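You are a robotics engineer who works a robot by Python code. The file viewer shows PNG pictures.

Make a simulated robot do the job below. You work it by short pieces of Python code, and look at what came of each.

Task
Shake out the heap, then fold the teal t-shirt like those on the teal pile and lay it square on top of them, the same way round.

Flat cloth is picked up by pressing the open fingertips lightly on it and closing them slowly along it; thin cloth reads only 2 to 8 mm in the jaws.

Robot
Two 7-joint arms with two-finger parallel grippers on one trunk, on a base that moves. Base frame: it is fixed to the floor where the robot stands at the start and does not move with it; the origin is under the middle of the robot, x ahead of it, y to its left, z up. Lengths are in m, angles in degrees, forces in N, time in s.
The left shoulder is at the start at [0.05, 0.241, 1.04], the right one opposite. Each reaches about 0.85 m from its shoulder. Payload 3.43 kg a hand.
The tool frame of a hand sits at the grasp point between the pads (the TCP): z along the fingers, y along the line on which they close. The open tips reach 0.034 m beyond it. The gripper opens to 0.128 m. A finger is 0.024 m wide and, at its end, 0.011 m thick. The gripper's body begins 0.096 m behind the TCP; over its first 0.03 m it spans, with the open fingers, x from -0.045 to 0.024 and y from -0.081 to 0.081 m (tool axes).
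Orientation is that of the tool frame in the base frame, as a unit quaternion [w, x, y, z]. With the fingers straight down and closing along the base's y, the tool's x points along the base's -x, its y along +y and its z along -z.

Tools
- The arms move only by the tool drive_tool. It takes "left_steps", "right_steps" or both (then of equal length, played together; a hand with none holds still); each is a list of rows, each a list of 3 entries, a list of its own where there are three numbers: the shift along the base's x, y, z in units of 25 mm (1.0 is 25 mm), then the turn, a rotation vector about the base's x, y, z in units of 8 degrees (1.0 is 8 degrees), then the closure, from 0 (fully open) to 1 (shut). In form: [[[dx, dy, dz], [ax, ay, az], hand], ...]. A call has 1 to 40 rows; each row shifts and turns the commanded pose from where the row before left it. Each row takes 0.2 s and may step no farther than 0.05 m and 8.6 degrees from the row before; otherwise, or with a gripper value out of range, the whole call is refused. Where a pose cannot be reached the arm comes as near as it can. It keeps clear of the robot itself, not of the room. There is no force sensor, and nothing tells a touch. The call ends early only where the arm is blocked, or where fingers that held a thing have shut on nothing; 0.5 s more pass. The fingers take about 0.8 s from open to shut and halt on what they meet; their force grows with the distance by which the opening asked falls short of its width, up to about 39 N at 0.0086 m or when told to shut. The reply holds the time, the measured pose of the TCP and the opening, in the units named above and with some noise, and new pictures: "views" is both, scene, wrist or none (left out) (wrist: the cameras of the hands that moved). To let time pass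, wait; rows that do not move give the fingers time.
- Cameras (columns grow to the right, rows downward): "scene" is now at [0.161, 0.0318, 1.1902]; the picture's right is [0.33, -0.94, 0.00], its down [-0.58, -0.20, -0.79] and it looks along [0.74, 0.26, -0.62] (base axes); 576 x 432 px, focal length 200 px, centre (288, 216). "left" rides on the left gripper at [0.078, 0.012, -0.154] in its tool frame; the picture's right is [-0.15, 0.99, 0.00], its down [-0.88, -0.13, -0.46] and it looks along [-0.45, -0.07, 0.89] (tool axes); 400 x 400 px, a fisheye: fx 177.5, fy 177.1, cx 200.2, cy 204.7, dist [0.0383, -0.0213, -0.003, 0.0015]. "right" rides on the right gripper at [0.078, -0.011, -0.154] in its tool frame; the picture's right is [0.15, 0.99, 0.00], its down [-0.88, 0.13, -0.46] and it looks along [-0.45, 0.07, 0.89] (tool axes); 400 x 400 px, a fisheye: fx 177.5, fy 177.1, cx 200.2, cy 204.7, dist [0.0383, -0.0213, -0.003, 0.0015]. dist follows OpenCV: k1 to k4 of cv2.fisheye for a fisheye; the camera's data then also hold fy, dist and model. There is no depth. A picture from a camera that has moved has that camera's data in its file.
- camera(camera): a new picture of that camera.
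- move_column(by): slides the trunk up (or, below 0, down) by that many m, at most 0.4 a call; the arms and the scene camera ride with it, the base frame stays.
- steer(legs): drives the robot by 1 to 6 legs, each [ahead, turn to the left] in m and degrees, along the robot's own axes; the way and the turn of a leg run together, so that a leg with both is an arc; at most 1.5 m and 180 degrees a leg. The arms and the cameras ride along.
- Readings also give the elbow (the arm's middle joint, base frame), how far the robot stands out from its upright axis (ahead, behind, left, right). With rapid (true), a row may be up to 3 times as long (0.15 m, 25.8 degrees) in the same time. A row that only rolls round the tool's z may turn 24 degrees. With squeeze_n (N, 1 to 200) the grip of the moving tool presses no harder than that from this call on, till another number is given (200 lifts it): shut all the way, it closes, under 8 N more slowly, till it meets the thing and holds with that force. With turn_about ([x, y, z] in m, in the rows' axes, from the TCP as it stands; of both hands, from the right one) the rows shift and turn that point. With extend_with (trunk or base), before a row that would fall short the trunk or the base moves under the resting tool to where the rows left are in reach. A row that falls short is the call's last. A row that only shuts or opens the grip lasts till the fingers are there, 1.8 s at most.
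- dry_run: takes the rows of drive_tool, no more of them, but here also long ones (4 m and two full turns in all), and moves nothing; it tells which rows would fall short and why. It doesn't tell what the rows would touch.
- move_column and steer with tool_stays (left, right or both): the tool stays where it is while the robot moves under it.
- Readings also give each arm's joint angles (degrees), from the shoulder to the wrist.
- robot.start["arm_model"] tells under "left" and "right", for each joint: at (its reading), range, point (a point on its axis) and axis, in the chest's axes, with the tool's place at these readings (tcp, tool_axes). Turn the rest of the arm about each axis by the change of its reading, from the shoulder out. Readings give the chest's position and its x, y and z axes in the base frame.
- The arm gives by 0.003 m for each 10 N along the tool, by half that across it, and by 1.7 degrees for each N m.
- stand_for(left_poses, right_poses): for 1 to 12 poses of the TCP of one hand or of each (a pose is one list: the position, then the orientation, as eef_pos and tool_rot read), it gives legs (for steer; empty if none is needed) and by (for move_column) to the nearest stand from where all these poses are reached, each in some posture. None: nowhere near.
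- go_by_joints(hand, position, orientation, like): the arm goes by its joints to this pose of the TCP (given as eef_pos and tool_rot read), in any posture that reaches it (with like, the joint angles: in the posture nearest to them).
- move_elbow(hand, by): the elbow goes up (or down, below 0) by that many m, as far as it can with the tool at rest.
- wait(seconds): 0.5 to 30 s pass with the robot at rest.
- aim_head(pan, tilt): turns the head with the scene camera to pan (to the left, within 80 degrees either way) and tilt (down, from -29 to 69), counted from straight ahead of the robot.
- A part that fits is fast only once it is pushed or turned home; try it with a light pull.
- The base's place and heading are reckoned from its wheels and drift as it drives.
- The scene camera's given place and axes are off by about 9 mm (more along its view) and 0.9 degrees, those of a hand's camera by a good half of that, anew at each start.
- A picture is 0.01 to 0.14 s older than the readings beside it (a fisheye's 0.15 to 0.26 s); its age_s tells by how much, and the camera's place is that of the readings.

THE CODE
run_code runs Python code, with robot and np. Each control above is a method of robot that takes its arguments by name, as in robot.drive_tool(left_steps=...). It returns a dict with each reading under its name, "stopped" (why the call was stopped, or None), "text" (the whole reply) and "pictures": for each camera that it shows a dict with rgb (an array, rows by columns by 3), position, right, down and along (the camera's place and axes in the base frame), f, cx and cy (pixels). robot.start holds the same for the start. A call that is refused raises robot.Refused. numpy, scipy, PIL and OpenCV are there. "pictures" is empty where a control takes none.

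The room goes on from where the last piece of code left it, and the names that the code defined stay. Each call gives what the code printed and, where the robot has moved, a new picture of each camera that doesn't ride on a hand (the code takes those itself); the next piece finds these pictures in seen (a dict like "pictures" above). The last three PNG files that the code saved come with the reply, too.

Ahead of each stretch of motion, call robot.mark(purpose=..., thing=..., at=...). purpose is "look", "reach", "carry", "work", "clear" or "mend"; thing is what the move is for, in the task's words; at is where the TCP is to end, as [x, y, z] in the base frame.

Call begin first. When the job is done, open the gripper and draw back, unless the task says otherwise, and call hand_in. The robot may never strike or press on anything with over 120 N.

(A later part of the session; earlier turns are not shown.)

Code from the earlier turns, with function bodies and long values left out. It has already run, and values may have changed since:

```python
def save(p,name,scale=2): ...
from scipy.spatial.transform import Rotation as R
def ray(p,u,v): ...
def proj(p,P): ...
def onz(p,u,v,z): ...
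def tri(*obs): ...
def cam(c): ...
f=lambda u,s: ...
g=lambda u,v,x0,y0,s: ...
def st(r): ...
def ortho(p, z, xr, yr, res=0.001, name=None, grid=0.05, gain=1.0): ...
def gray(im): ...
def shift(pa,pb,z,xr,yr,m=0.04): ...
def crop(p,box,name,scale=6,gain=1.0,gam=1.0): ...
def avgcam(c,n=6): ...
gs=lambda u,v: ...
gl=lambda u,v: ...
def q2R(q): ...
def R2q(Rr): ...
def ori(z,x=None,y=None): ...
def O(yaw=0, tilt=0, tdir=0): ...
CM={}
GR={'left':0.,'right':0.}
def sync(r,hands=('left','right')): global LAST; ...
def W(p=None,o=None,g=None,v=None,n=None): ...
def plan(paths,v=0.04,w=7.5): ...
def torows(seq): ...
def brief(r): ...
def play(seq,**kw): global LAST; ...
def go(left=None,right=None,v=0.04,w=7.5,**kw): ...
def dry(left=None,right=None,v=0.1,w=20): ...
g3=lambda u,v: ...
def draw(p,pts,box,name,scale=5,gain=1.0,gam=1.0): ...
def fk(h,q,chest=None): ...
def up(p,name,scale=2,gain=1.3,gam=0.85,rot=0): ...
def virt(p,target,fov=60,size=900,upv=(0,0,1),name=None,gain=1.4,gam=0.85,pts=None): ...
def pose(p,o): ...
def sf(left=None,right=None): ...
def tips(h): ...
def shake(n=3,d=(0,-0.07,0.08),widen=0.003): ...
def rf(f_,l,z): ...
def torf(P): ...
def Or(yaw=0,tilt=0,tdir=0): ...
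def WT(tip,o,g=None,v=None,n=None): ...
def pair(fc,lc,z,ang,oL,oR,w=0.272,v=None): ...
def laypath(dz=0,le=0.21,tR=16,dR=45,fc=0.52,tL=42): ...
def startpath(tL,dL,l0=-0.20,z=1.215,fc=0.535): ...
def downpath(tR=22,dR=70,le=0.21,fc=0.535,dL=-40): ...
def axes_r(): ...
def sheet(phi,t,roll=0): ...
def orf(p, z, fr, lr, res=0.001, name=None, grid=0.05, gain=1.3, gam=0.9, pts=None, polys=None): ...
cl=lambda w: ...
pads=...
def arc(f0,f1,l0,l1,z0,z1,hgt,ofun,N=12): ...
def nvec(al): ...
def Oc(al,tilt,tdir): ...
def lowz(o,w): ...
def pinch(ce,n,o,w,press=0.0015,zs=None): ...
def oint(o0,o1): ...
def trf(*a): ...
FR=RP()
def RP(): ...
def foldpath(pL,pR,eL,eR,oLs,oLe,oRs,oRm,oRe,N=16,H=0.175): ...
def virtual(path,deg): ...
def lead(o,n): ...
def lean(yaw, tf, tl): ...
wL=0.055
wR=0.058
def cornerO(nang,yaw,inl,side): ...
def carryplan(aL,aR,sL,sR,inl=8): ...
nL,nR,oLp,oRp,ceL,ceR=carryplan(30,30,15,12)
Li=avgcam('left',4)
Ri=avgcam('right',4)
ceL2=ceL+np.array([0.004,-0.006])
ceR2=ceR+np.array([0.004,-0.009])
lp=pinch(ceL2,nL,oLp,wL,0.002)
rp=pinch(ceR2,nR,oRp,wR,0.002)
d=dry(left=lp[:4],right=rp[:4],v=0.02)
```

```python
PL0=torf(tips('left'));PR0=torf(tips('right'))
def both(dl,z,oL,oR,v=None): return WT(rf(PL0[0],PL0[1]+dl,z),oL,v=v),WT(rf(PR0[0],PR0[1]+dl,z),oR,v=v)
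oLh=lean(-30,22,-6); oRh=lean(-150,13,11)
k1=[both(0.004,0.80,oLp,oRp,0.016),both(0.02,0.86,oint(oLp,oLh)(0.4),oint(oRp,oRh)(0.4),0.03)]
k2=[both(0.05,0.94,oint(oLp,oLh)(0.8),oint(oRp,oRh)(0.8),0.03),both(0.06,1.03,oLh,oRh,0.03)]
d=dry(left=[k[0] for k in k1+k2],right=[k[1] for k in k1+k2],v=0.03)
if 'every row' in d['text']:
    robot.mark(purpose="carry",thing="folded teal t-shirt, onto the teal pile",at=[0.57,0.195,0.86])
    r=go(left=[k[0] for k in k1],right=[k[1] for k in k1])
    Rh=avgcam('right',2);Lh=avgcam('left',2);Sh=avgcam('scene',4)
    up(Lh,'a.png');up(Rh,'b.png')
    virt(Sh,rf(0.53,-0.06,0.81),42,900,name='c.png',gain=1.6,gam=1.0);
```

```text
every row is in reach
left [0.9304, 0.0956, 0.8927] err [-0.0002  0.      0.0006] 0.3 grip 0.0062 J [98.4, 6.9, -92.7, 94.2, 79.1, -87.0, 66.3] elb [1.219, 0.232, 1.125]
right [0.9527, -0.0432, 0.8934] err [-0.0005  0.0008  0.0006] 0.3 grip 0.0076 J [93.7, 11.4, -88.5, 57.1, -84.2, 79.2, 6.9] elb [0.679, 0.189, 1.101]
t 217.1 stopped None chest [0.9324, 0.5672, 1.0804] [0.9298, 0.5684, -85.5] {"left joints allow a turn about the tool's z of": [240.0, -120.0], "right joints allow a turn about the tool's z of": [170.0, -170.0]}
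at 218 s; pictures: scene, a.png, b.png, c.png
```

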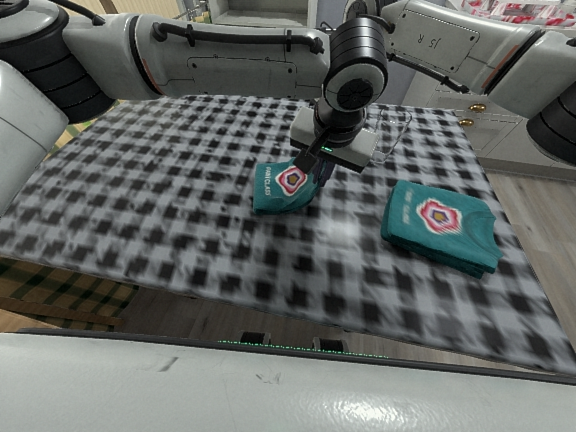

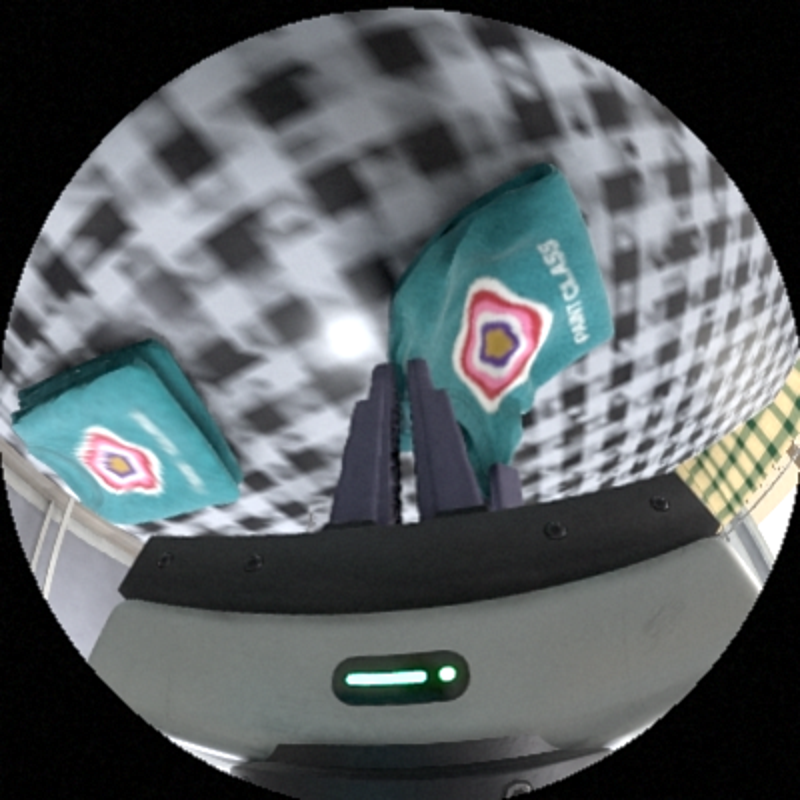

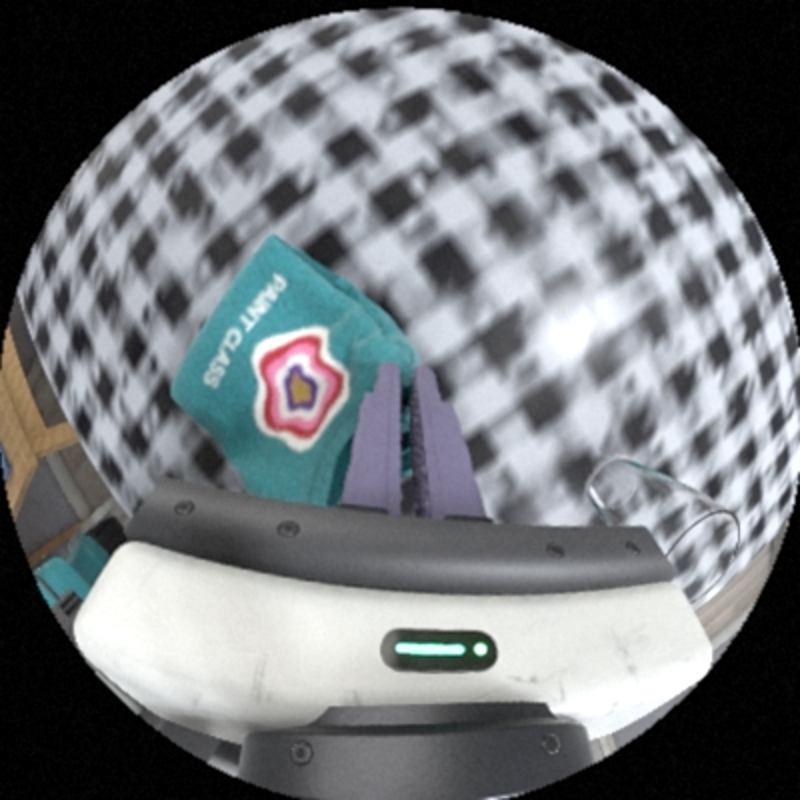

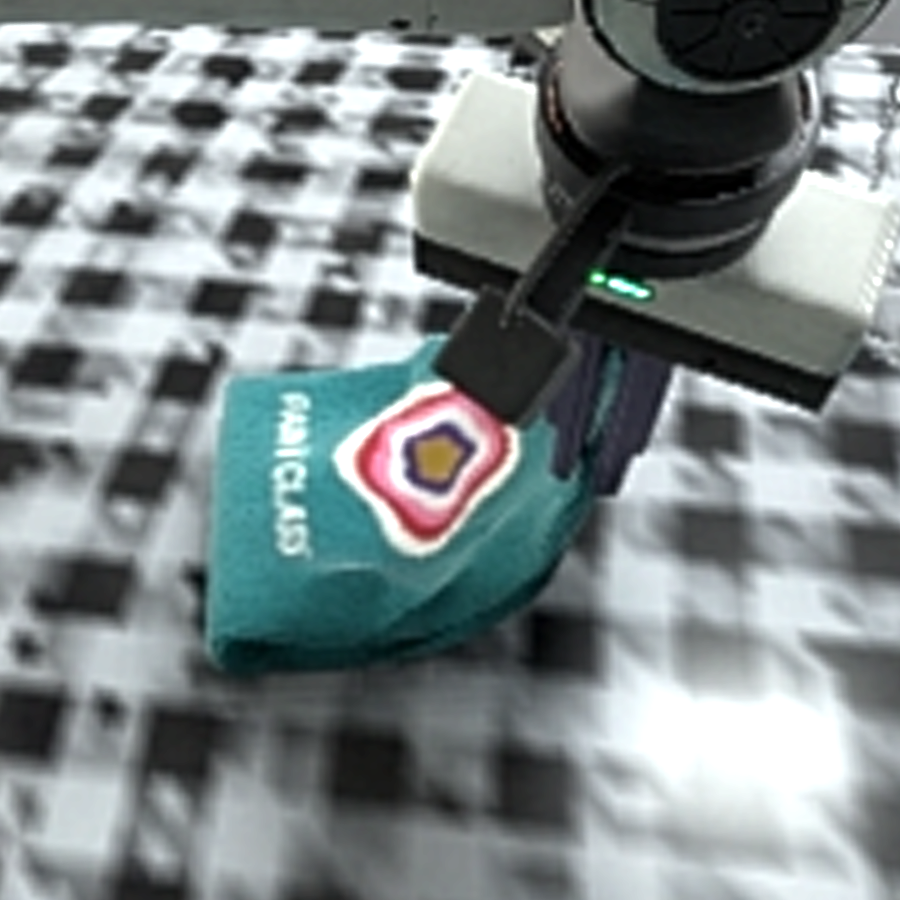

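```python
print(tips('left'),tips('right'))
print(CM,GR)
p=cam('scene'); up(p,'s.png')
pl=cam('left'); up(pl,'l.png')
pr=cam('right'); up(pr,'r.png')
import inspect
print(k2)
```

```text
[0.9315807  0.08444914 0.86      ] [ 0.96132074 -0.04755163  0.86      ]
{'left': (array([0.93058865, 0.09558303, 0.89211001]), Rotation.from_matrix(array([[ 0.29194142,  0.95599103,  0.02917788],
                            [ 0.90641047, -0.26680581, -0.32746713],
                            [-0.30527081,  0.12204836, -0.94441195]]))), 'right': (array([ 0.95316017, -0.04403453,  0.89281821]), Rotation.from_matrix(array([[ 0.65652015, -0.71510365,  0.2400168 ],
                            [-0.71514561, -0.69127857, -0.10344413],
                            [ 0.23989174, -0.1037338 , -0.96524155]])))} {'left': 1.0, 'right': 1.0}
[({'p': array([0.96074692, 0.10384862, 0.97161961]), 'o': Rotation.from_matrix(array([[ 2.87516746e-01,  9.57775228e-01,  8.56969050e-04],
                            [ 8.90811150e-01, -2.67085746e-01, -3.67587675e-01],
                            [-3.51837484e-01,  1.06451009e-01, -9.29988477e-01]])), 'g': None, 'v': 0.03, 'n': None}, {'p': array([ 0.982455  , -0.03552992,  0.9726313 ]), 'o': Rotation.from_matrix(array([[ 0.65288733, -0.71939261,  0.23709155],
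                            [-0.70685582, -0.6911412 , -0.15059445],
                            [ 0.27220028, -0.06926833, -0.95974419]])), 'g': None, 'v': 0.03, 'n': None}), ({'p': array([0.97095742, 0.10682091, 1.06134254]), 'o': Rotation.from_matrix(array([[ 0.28478176,  0.95850118, -0.01322265],
                            [ 0.88227985, -0.26747902, -0.38734641],
                            [-0.37480878,  0.09864311, -0.92183942]])), 'g': None, 'v': 0.03, 'n': None}, {'p': array([ 0.99223989, -0.03243188,  1.06250926]), 'o': Rotation.from_matrix(array([[ 0.65111771, -0.72150639,  0.23552974],
                            [-0.70212969, -0.69044907, -0.17405165],
                            [ 0.28820067, -0.05204431, -0.95615468]])), 'g': None, 'v': 0.03, 'n': None})]
at 218 s; pictures: s.png, l.png, r.png
```

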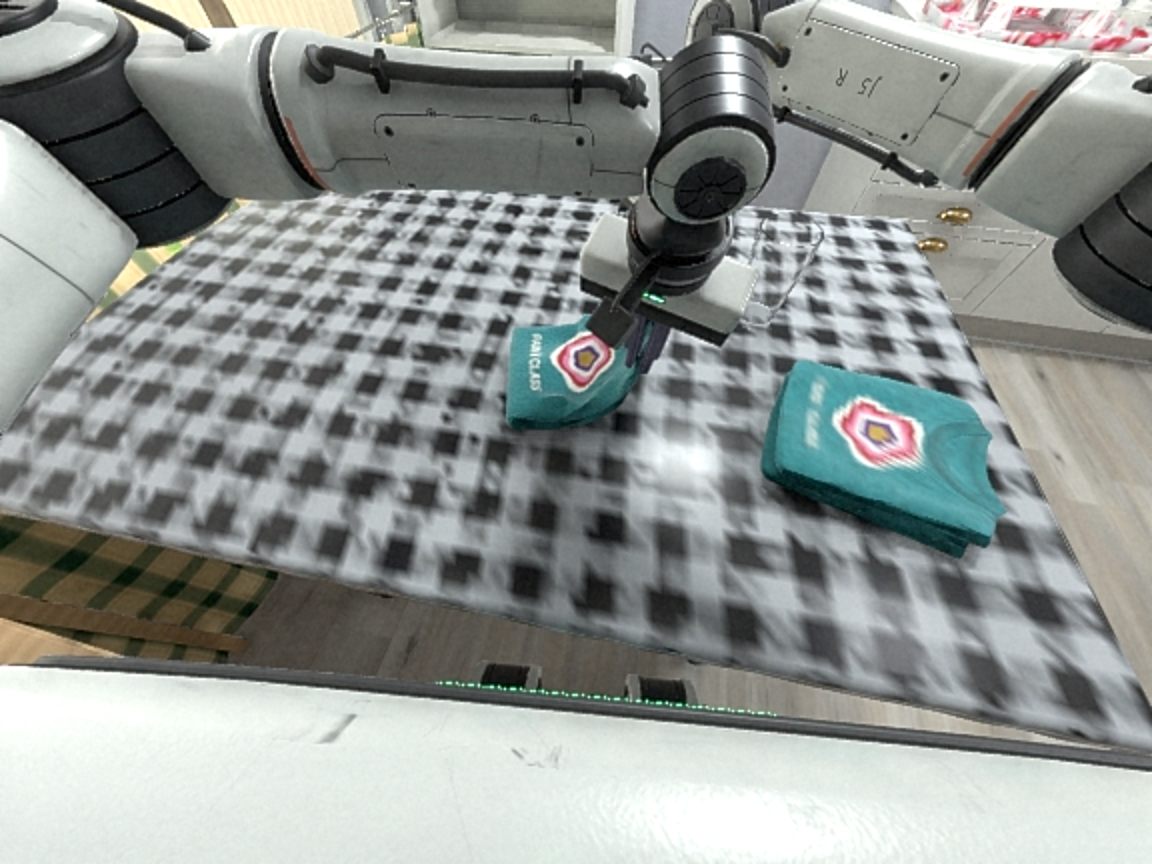

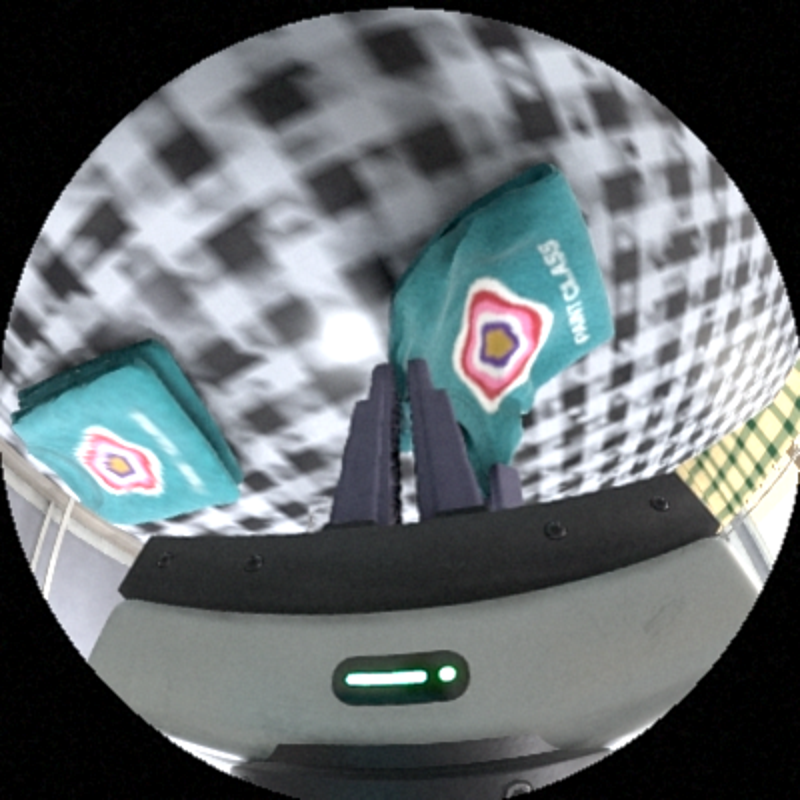

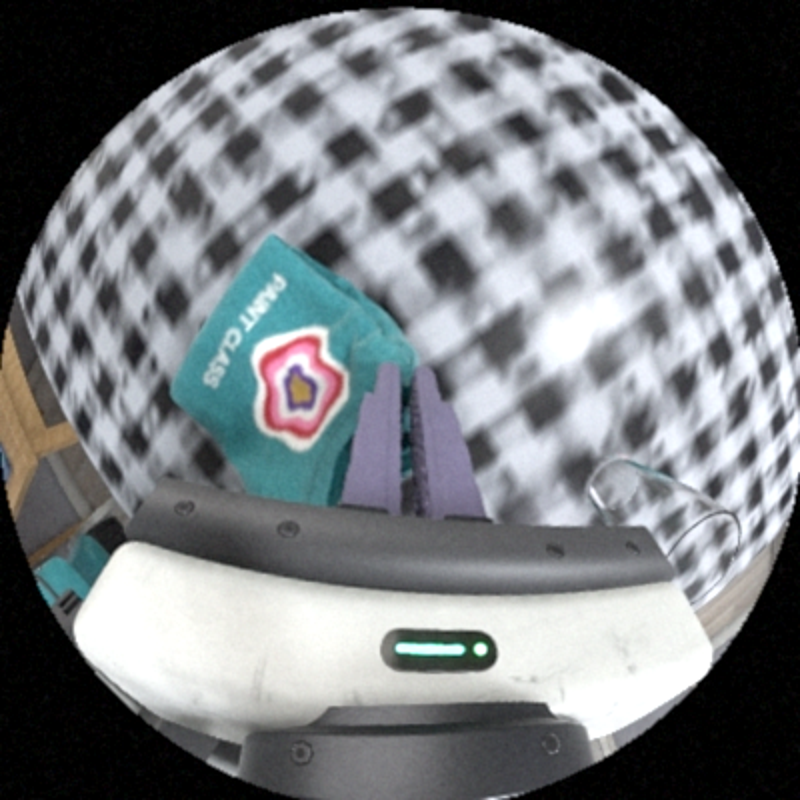

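```python
robot.mark(purpose='carry',thing='folded teal t-shirt, onto the teal pile',at=[0.57,0.19,0.86])
r=go(left=[k[0] for k in k2],right=[k[1] for k in k2]); brief(r)
print(r['text'][:1500])
p=cam('scene'); up(p,'s.png')
pl=cam('left'); up(pl,'l.png')
pr=cam('right'); up(pr,'r.png')
```

```text
left [0.9704, 0.1067, 1.0617] err [-0.0006 -0.0001  0.0004] 0.2 grip 0.0062 J [113.9, 14.4, -80.6, 94.6, 92.6, -97.3, 59.8] elb [1.257, 0.265, 1.206]
right [0.9915, -0.0317, 1.0634] err [-0.0007  0.0007  0.0009] 0.4 grip 0.0076 J [109.9, 0.5, -83.0, 42.2, -80.0, 92.3, 5.5] elb [0.736, 0.21, 1.187]
t 219.8 stopped None chest [0.9325, 0.5672, 1.0793] [0.9298, 0.5685, -85.5] {"left joints allow a turn about the tool's z of": [230.0, -110.0], "right joints allow a turn about the tool's z of": [170.0, -170.0]}
left [0.9704, 0.1067, 1.0617] err [-0.0006 -0.0001  0.0004] 0.2 grip 0.0062 J [113.9, 14.4, -80.6, 94.6, 92.6, -97.3, 59.8] elb [1.257, 0.265, 1.206]
right [0.9915, -0.0317, 1.0634] err [-0.0007  0.0007  0.0009] 0.4 grip 0.0076 J [109.9, 0.5, -83.0, 42.2, -80.0, 92.3, 5.5] elb [0.736, 0.21, 1.187]
t 219.8 stopped None chest [0.9325, 0.5672, 1.0793] [0.9298, 0.5685, -85.5] {"left joints allow a turn about the tool's z of": [230.0, -110.0], "right joints allow a turn about the tool's z of": [170.0, -170.0]}
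time_s: 219.8
left_eef_pos: [0.9704, 0.1067, 1.0617]
left_tool_rot: [0.154, 0.786, 0.586, -0.122]
left_grip_width: 0.0062
left_joint angles: [113.9, 14.4, -80.6, 94.6, 92.6, -97.3, 59.8]
left_elbow: [1.257, 0.265, 1.206]
right_eef_pos: [0.9915, -0.0317, 1.0634]
right_tool_rot: [0.033, 0.909, -0.389, 0.145]
right_grip_width: 0.0076
right_joint angles: [109.9, 0.5, -83.0, 42.2, -80.0, 92.3, 5.5]
right_elbow: [0.736, 0.21, 1.187]
left joints allow a turn about the tool's z of: [230.0, -110.0]
right joints allow a turn about the tool's z of: [170.0, -170.0]
trunk travel left (down, up): [-0.251, 0.15]
robot x, y, heading: [0.9298, 0.5685, -85.5]
stands out: [0.64, 0.28, 0.36, 0.29]
chest position: [0.9325, 0.5672, 1.0793]
chest axes: [[0.0791, -0.9969, -0.0002], [0.9969, 0.0791, 0.0001], [-0.0001, -0.0002, 1.0]]
head pan, tilt: [5.0, 56.1]
at 221 s; pictures: scene, s.png, l.png, r.png
```

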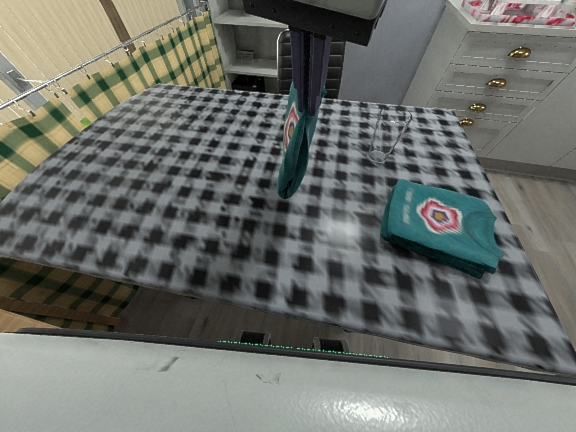

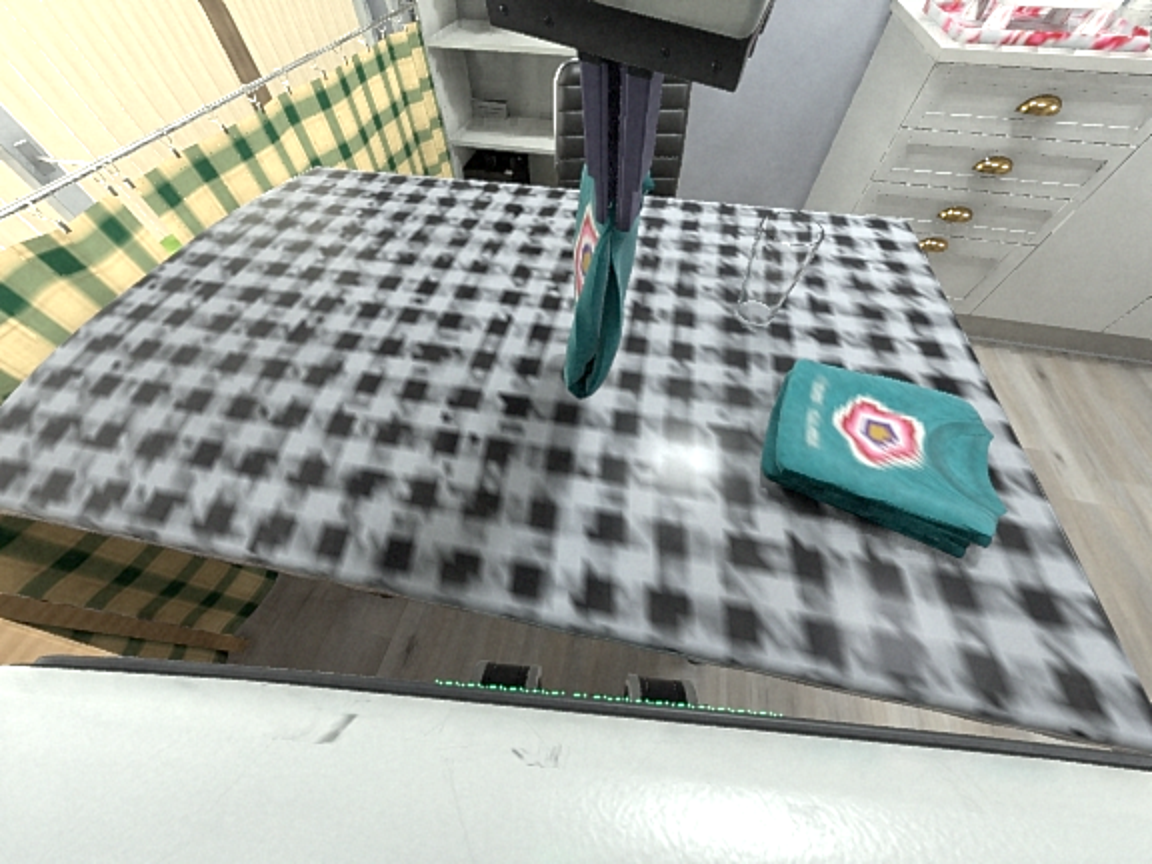

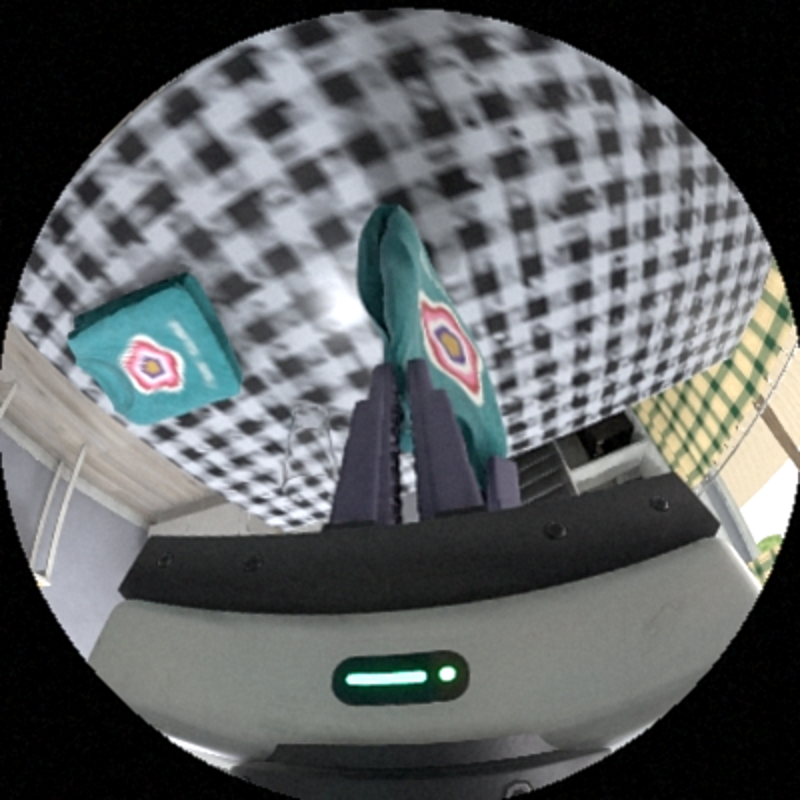

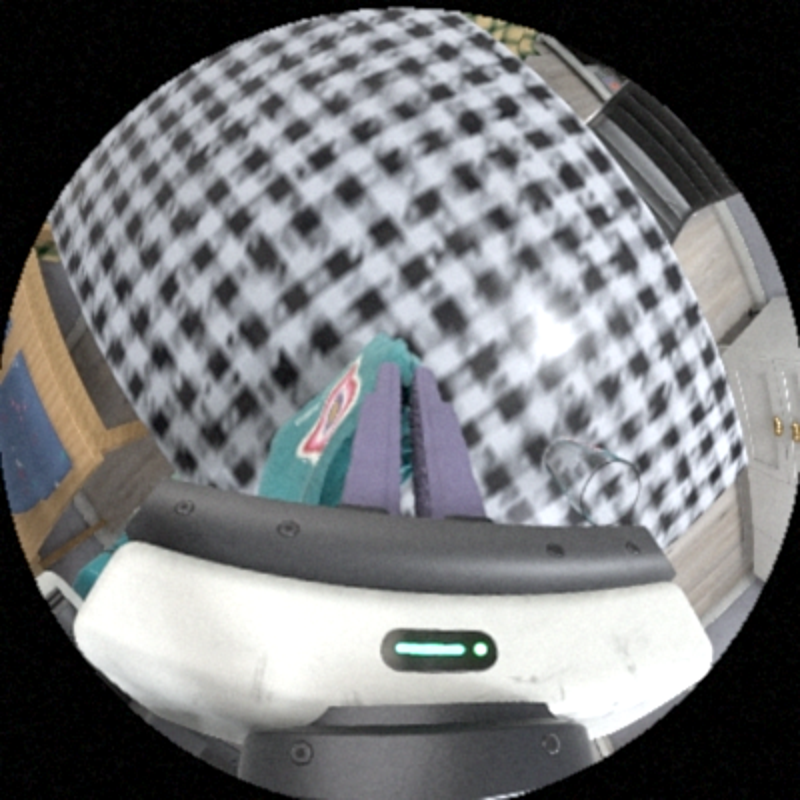

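```python
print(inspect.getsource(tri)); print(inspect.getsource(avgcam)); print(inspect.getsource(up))
PS0=avgcam('scene',4); PL_0=avgcam('left',4); PR_0=avgcam('right',4)
for nm,pp in(('s',PS0),('l',PL_0),('r',PR_0)): print(nm,pp['position'])
print(tri([(PS0,(581/2,396/2)),(PL_0,(388/2,206/2))]))
virt(PS0,[0.97,0.08,0.92],fov=60,name='a.png')
virt(PL_0,[0.97,0.08,0.9],fov=70,upv=(0,-1,0),name='b.png')
virt(PR_0,[0.98,0.0,0.9],fov=70,upv=(0,-1,0),name='c.png')
```

```text
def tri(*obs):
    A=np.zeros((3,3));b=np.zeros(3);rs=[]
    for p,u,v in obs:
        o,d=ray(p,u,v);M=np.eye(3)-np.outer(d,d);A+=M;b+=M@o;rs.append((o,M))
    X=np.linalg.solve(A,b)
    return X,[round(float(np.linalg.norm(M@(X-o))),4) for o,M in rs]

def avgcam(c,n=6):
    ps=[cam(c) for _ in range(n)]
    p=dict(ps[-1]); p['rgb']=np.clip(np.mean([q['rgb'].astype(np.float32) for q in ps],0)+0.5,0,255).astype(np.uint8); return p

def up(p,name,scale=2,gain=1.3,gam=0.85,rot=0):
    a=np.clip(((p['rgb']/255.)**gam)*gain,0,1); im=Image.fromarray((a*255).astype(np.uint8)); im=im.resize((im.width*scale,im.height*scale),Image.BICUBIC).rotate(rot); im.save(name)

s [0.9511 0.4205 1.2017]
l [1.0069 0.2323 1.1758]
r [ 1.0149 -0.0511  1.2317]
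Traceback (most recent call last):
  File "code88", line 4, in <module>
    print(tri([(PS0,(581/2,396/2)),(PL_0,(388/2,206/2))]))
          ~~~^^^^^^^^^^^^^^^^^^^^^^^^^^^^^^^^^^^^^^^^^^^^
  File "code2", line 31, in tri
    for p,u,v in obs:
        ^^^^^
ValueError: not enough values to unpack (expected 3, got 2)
at 222 s; pictures: none, as the robot has not moved
```

```python
X=tri((PS0,581/2,396/2),(PL_0,388/2,206/2)); print(X,torf(X[0]),torf(tips('left')),torf(tips('right')))
qa=virt(PS0,[0.97,0.08,0.92],fov=60,name='a.png')
qb=virt(PL_0,[0.97,0.08,0.9],fov=70,upv=(0,-1,0),name='b.png')
qc=virt(PR_0,[0.98,0.0,0.9],fov=70,upv=(0,-1,0),name='c.png')
```

```text
(array([1.00076711, 0.12642264, 0.83350253]), [0.006, 0.006]) [ 0.4390651  -0.03559439  0.83350253] [ 0.4639965  -0.07258113  1.03      ] [ 0.59929856 -0.07400549  1.03      ]
at 222 s; pictures: a.png, b.png, c.png
```

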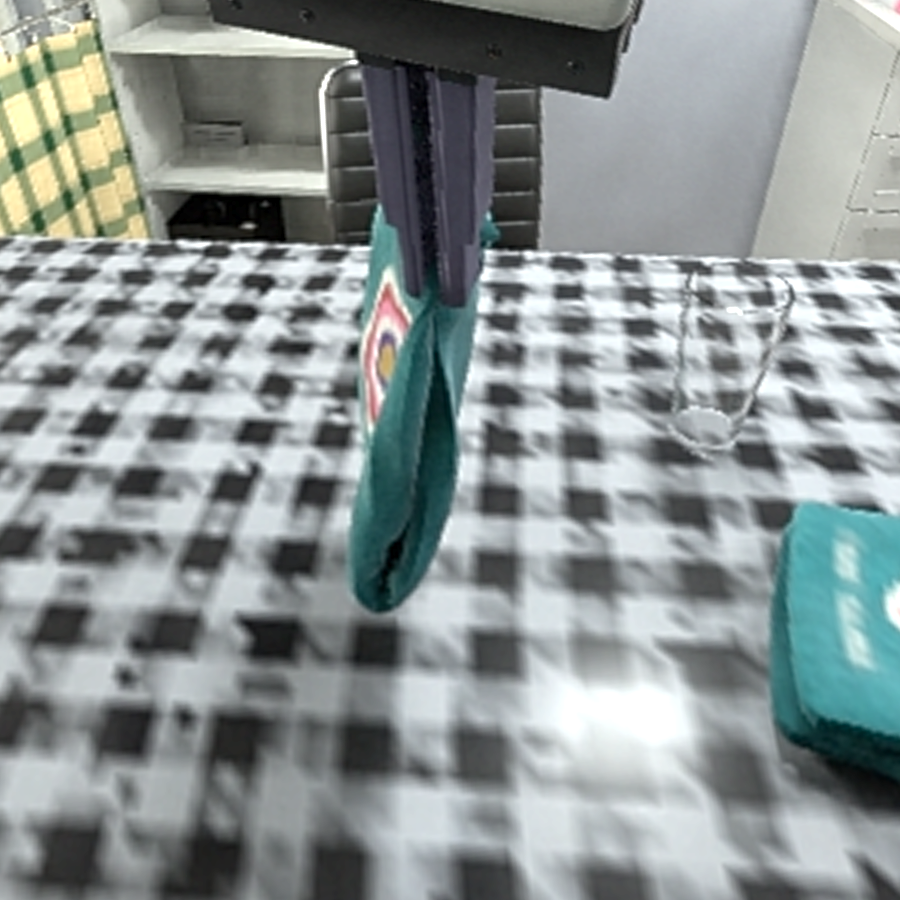

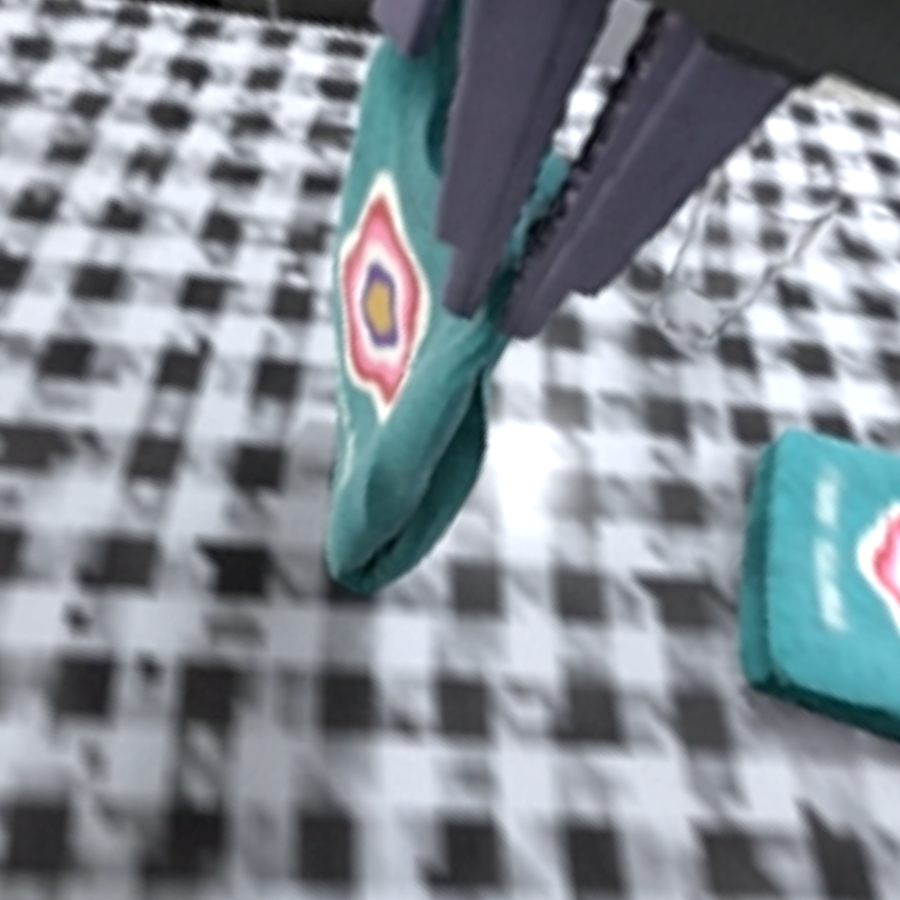

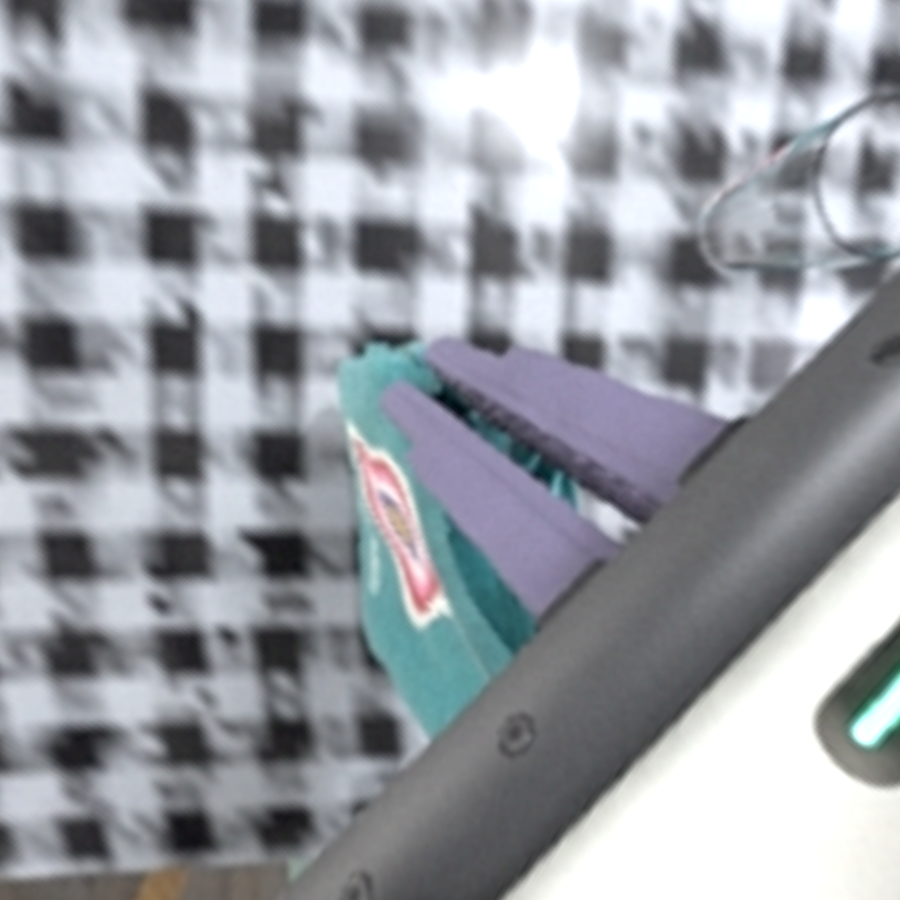

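```python
def lo(o):
    z=o.apply([0,0,1]); F,Lv,Z=axes_r(); y=o.apply([0,1,0])
    return np.degrees(np.arctan2(z@F,-z[2])).round(1),np.degrees(np.arctan2(z@Lv,-z[2])).round(1),np.degrees(np.arctan2(y@Lv,y@F)).round(1)
print(lo(oLp),lo(oRp),lo(oLh),lo(oRh))
Mp=np.array([0.7385,0.078,0]); a=np.radians(165); U=np.array([np.cos(a),np.sin(a),0]); V=np.array([np.sin(a),-np.cos(a),0])
Qz=R.from_euler('z',-28.3,degrees=True)
def pp(s,z):
    return Mp+s*U+0.063*V+[0,0,z], Mp+s*U-0.072*V+[0,0,z]
for deg in(-26,-29):
  for oL,oR in((oLp,oRp),):
    pathL=[];pathR=[]
    for s,z,t in((0.04,1.02,0),(0.08,0.98,0.2),(0.14,0.93,0.5),(0.18,0.87,0.8),(0.195,0.825,1)):
        a_,b_=pp(s,z); pathL.append(WT(a_,Qz*oint(oLh,oL)(t))); pathR.append(WT(b_,Qz*oint(oRh,oR)(t)))
    print(deg); d=dry(virtual(pathL,deg),virtual(pathR,deg),v=0.03,w=8)
```

```text
(np.float64(17.0), np.float64(-0.6), np.float64(61.0)) (np.float64(6.5), np.float64(13.0), np.float64(-59.2)) (np.float64(22.1), np.float64(-6.3), np.float64(61.1)) (np.float64(13.2), np.float64(11.2), np.float64(-59.6))
-26
left hand would fall short: row 9, 10, 11, 12 (row 9: the arm would meet the robot's body; short by 0.017 m and 1.0 degrees; no clear posture reaches the last pose from here; it does with the tool turned by [5.0, 14.0, -4.0] degrees about the base axes; with extend_with the robot looks for a place from which the rows are in reach)
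-29
left hand would fall short: row 9, 10, 11 (row 9: the arm would meet the robot's body; short by 0.009 m and 0.0 degrees; no clear posture reaches the last pose from here; it does with the tool turned by [4.0, 14.0, -4.0] degrees about the base axes; with extend_with the robot looks for a place from which the rows are in reach)
at 222 s; pictures: scene
```

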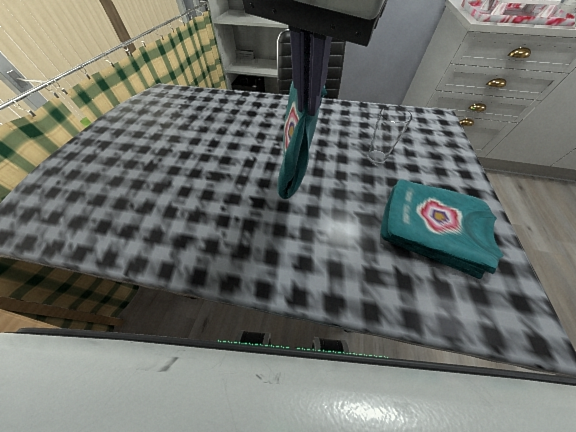

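```python
import io,contextlib
def qdry(L,Rr,**k):
    with contextlib.redirect_stdout(io.StringIO()): d=dry(L,Rr,**k)
    return d['text']
for deg in(-26,-29):
  for tf,tl in((17,-6),(22,-6),(17,-11),(22,-11),(26,-6),(17,-16)):
    oL=lean(-30,tf,tl); oR=oRp
    pathL=[];pathR=[]
    for s,z,t in((0.04,1.02,0),(0.08,0.98,0.2),(0.14,0.93,0.5),(0.18,0.87,0.8),(0.2,0.82,1)):
        a_,b_=pp(s,z); pathL.append(WT(a_,Qz*oint(oLh,oL)(t))); pathR.append(WT(b_,Qz*oint(oRh,oR)(t)))
    print(deg,tf,tl,qdry(virtual(pathL,deg),virtual(pathR,deg),v=0.03,w=8)[:150])
```

```text
-26 17 -6 left hand would fall short: row 10, 11, 12 (row 10: the arm would meet the robot's body; short by 0.007 m and 0.0 degrees; no clear posture reaches th
-26 22 -6 left hand would fall short: row 10, 11, 12 (row 10: the arm would meet the robot's body; short by 0.008 m and 0.0 degrees; no clear posture reaches th
-26 17 -11 every row is in reach
-26 22 -11 every row is in reach
-26 26 -6 left hand would fall short: row 10, 11, 12 (row 10: the arm would meet the robot's body; short by 0.008 m and 0.0 degrees; no clear posture reaches th
-26 17 -16 every row is in reach
-29 17 -6 left hand would fall short: row 11 (row 11: the arm would meet the robot's body; short by 0.011 m and 0.0 degrees; no clear posture reaches the last p
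-29 22 -6 left hand would fall short: row 11 (row 11: the arm would meet the robot's body; short by 0.012 m and 0.0 degrees; no clear posture reaches the last p
-29 17 -11 every row is in reach
-29 22 -11 every row is in reach
-29 26 -6 left hand would fall short: row 11 (row 11: the arm would meet the robot's body; short by 0.018 m and 0.0 degrees; no clear posture reaches the last p
-29 17 -16 every row is in reach
at 222 s; pictures: scene
```

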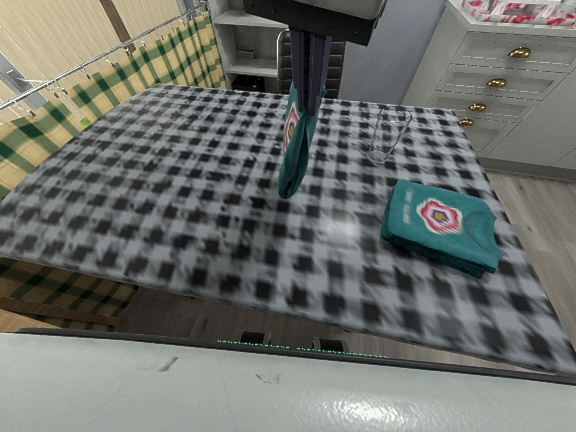

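```python
r=robot.steer(legs=[[0,-28]]); sync(r); print(r['text'])
PS1=avgcam('scene',4); PL_1=avgcam('left',4); PR_1=avgcam('right',4)
up(PS1,'s.png'); up(PL_1,'l.png'); up(PR_1,'r.png')
```

```text
time_s: 224.2
left_eef_pos: [0.7476, 0.1435, 1.0613]
left_tool_rot: [0.12, 0.905, 0.376, -0.156]
left_grip_width: 0.0062
left_joint angles: [113.9, 14.4, -80.6, 94.6, 92.4, -97.3, 59.8]
left_elbow: [1.075, 0.147, 1.206]
right_eef_pos: [0.7008, 0.0112, 1.0624]
right_tool_rot: [0.069, 0.784, -0.603, 0.131]
right_grip_width: 0.0073
right_joint angles: [109.8, 0.4, -83.1, 42.1, -80.1, 92.2, 6.0]
right_elbow: [0.591, 0.345, 1.187]
trunk travel left (down, up): [-0.251, 0.15]
robot x, y, heading: [0.9308, 0.5665, -113.8]
stands out: [0.64, 0.28, 0.36, 0.29]
chest position: [0.9325, 0.5673, 1.0794]
chest axes: [[-0.4023, -0.9155, -0.0001], [0.9155, -0.4023, 0.0001], [-0.0001, 0.0, 1.0]]
head pan, tilt: [5.0, 56.1]
at 225 s; pictures: scene, s.png, l.png, r.png
```

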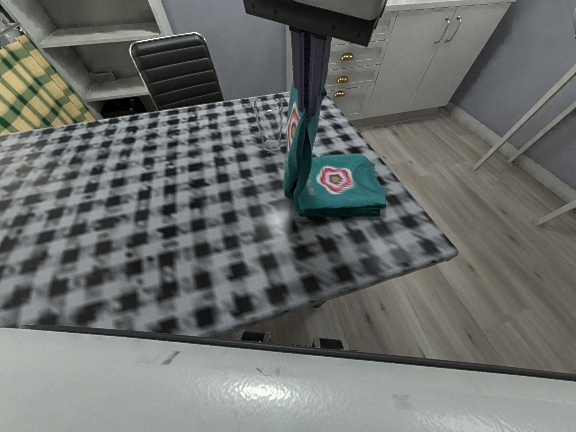

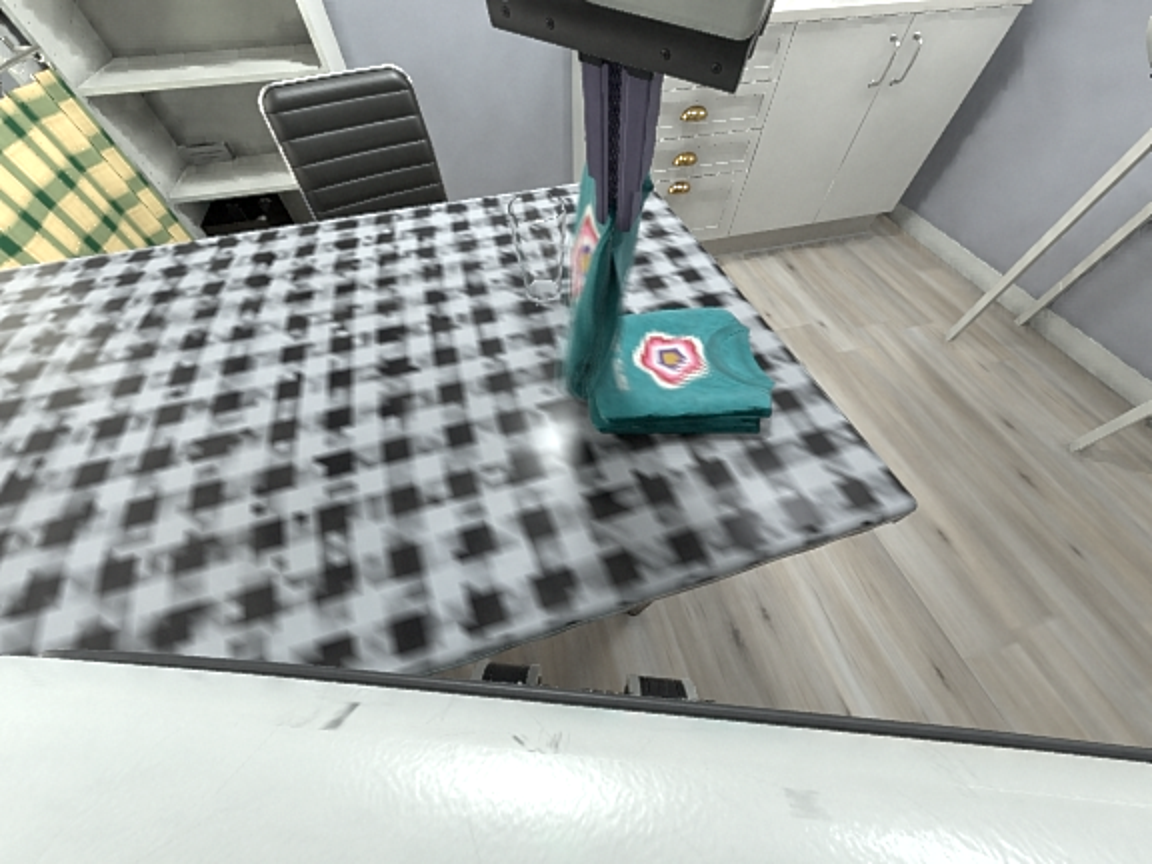

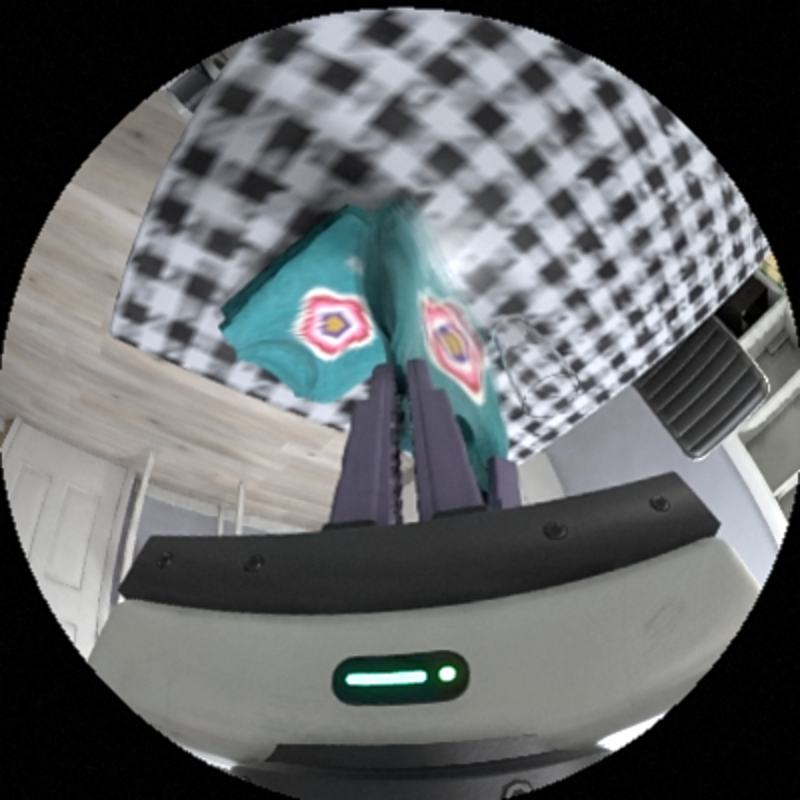

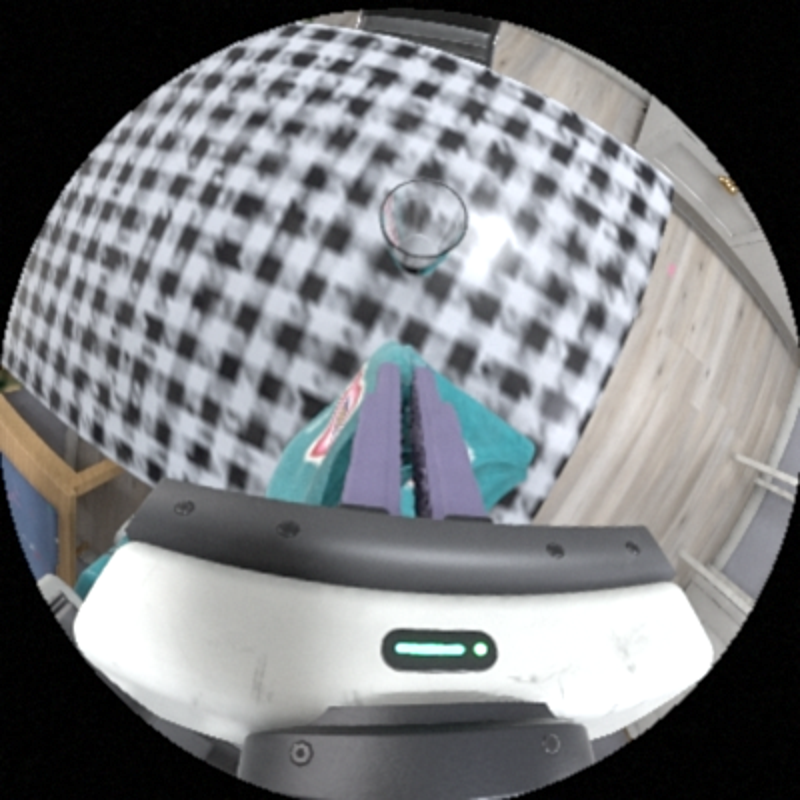

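```python
FR0=FR
c=np.array([0.9325,0.5672,0]); Qz=R.from_euler('z',-28.25,degrees=True)
FR=(c+Qz.apply(FR0[0]-c),FR0[1]-28.25); print(FR)
print(torf(tips('left')),torf(tips('right')),lo(CM['left'][1]),lo(CM['right'][1]))
PS1=avgcam('scene',5); PL_1=avgcam('left',5); PR_1=avgcam('right',5)
_=orf(PS1,0.81,(0.35,0.72),(-0.38,0.02),0.0004,'a.png',0.02)
_=orf(PL_1,0.81,(0.35,0.72),(-0.38,0.02),0.0004,'b.png',0.02)
_=orf(PR_1,0.81,(0.35,0.72),(-0.38,0.02),0.0004,'c.png',0.02)
for q in [(0.712,-0.011),(0.765,0.167),(0.556,0.218),(0.515,0.03),(0.637,0.099)]: print(torf([*q,0.81]).round(3))
```

```text
(array([0.9316651 , 0.56163197, 0.        ]), -104.95)
[ 0.46414764 -0.07334654  1.02993632] [ 0.59902873 -0.07470489  1.02989042] (np.float64(22.0), np.float64(-6.2), np.float64(61.2)) (np.float64(13.3), np.float64(11.0), np.float64(-59.8))
[ 0.61  -0.065  0.81 ]
[ 0.424 -0.059  0.81 ]
[ 0.429 -0.274  0.81 ]
[ 0.621 -0.265  0.81 ]
[ 0.523 -0.165  0.81 ]
at 225 s; pictures: a.png, b.png, c.png
```

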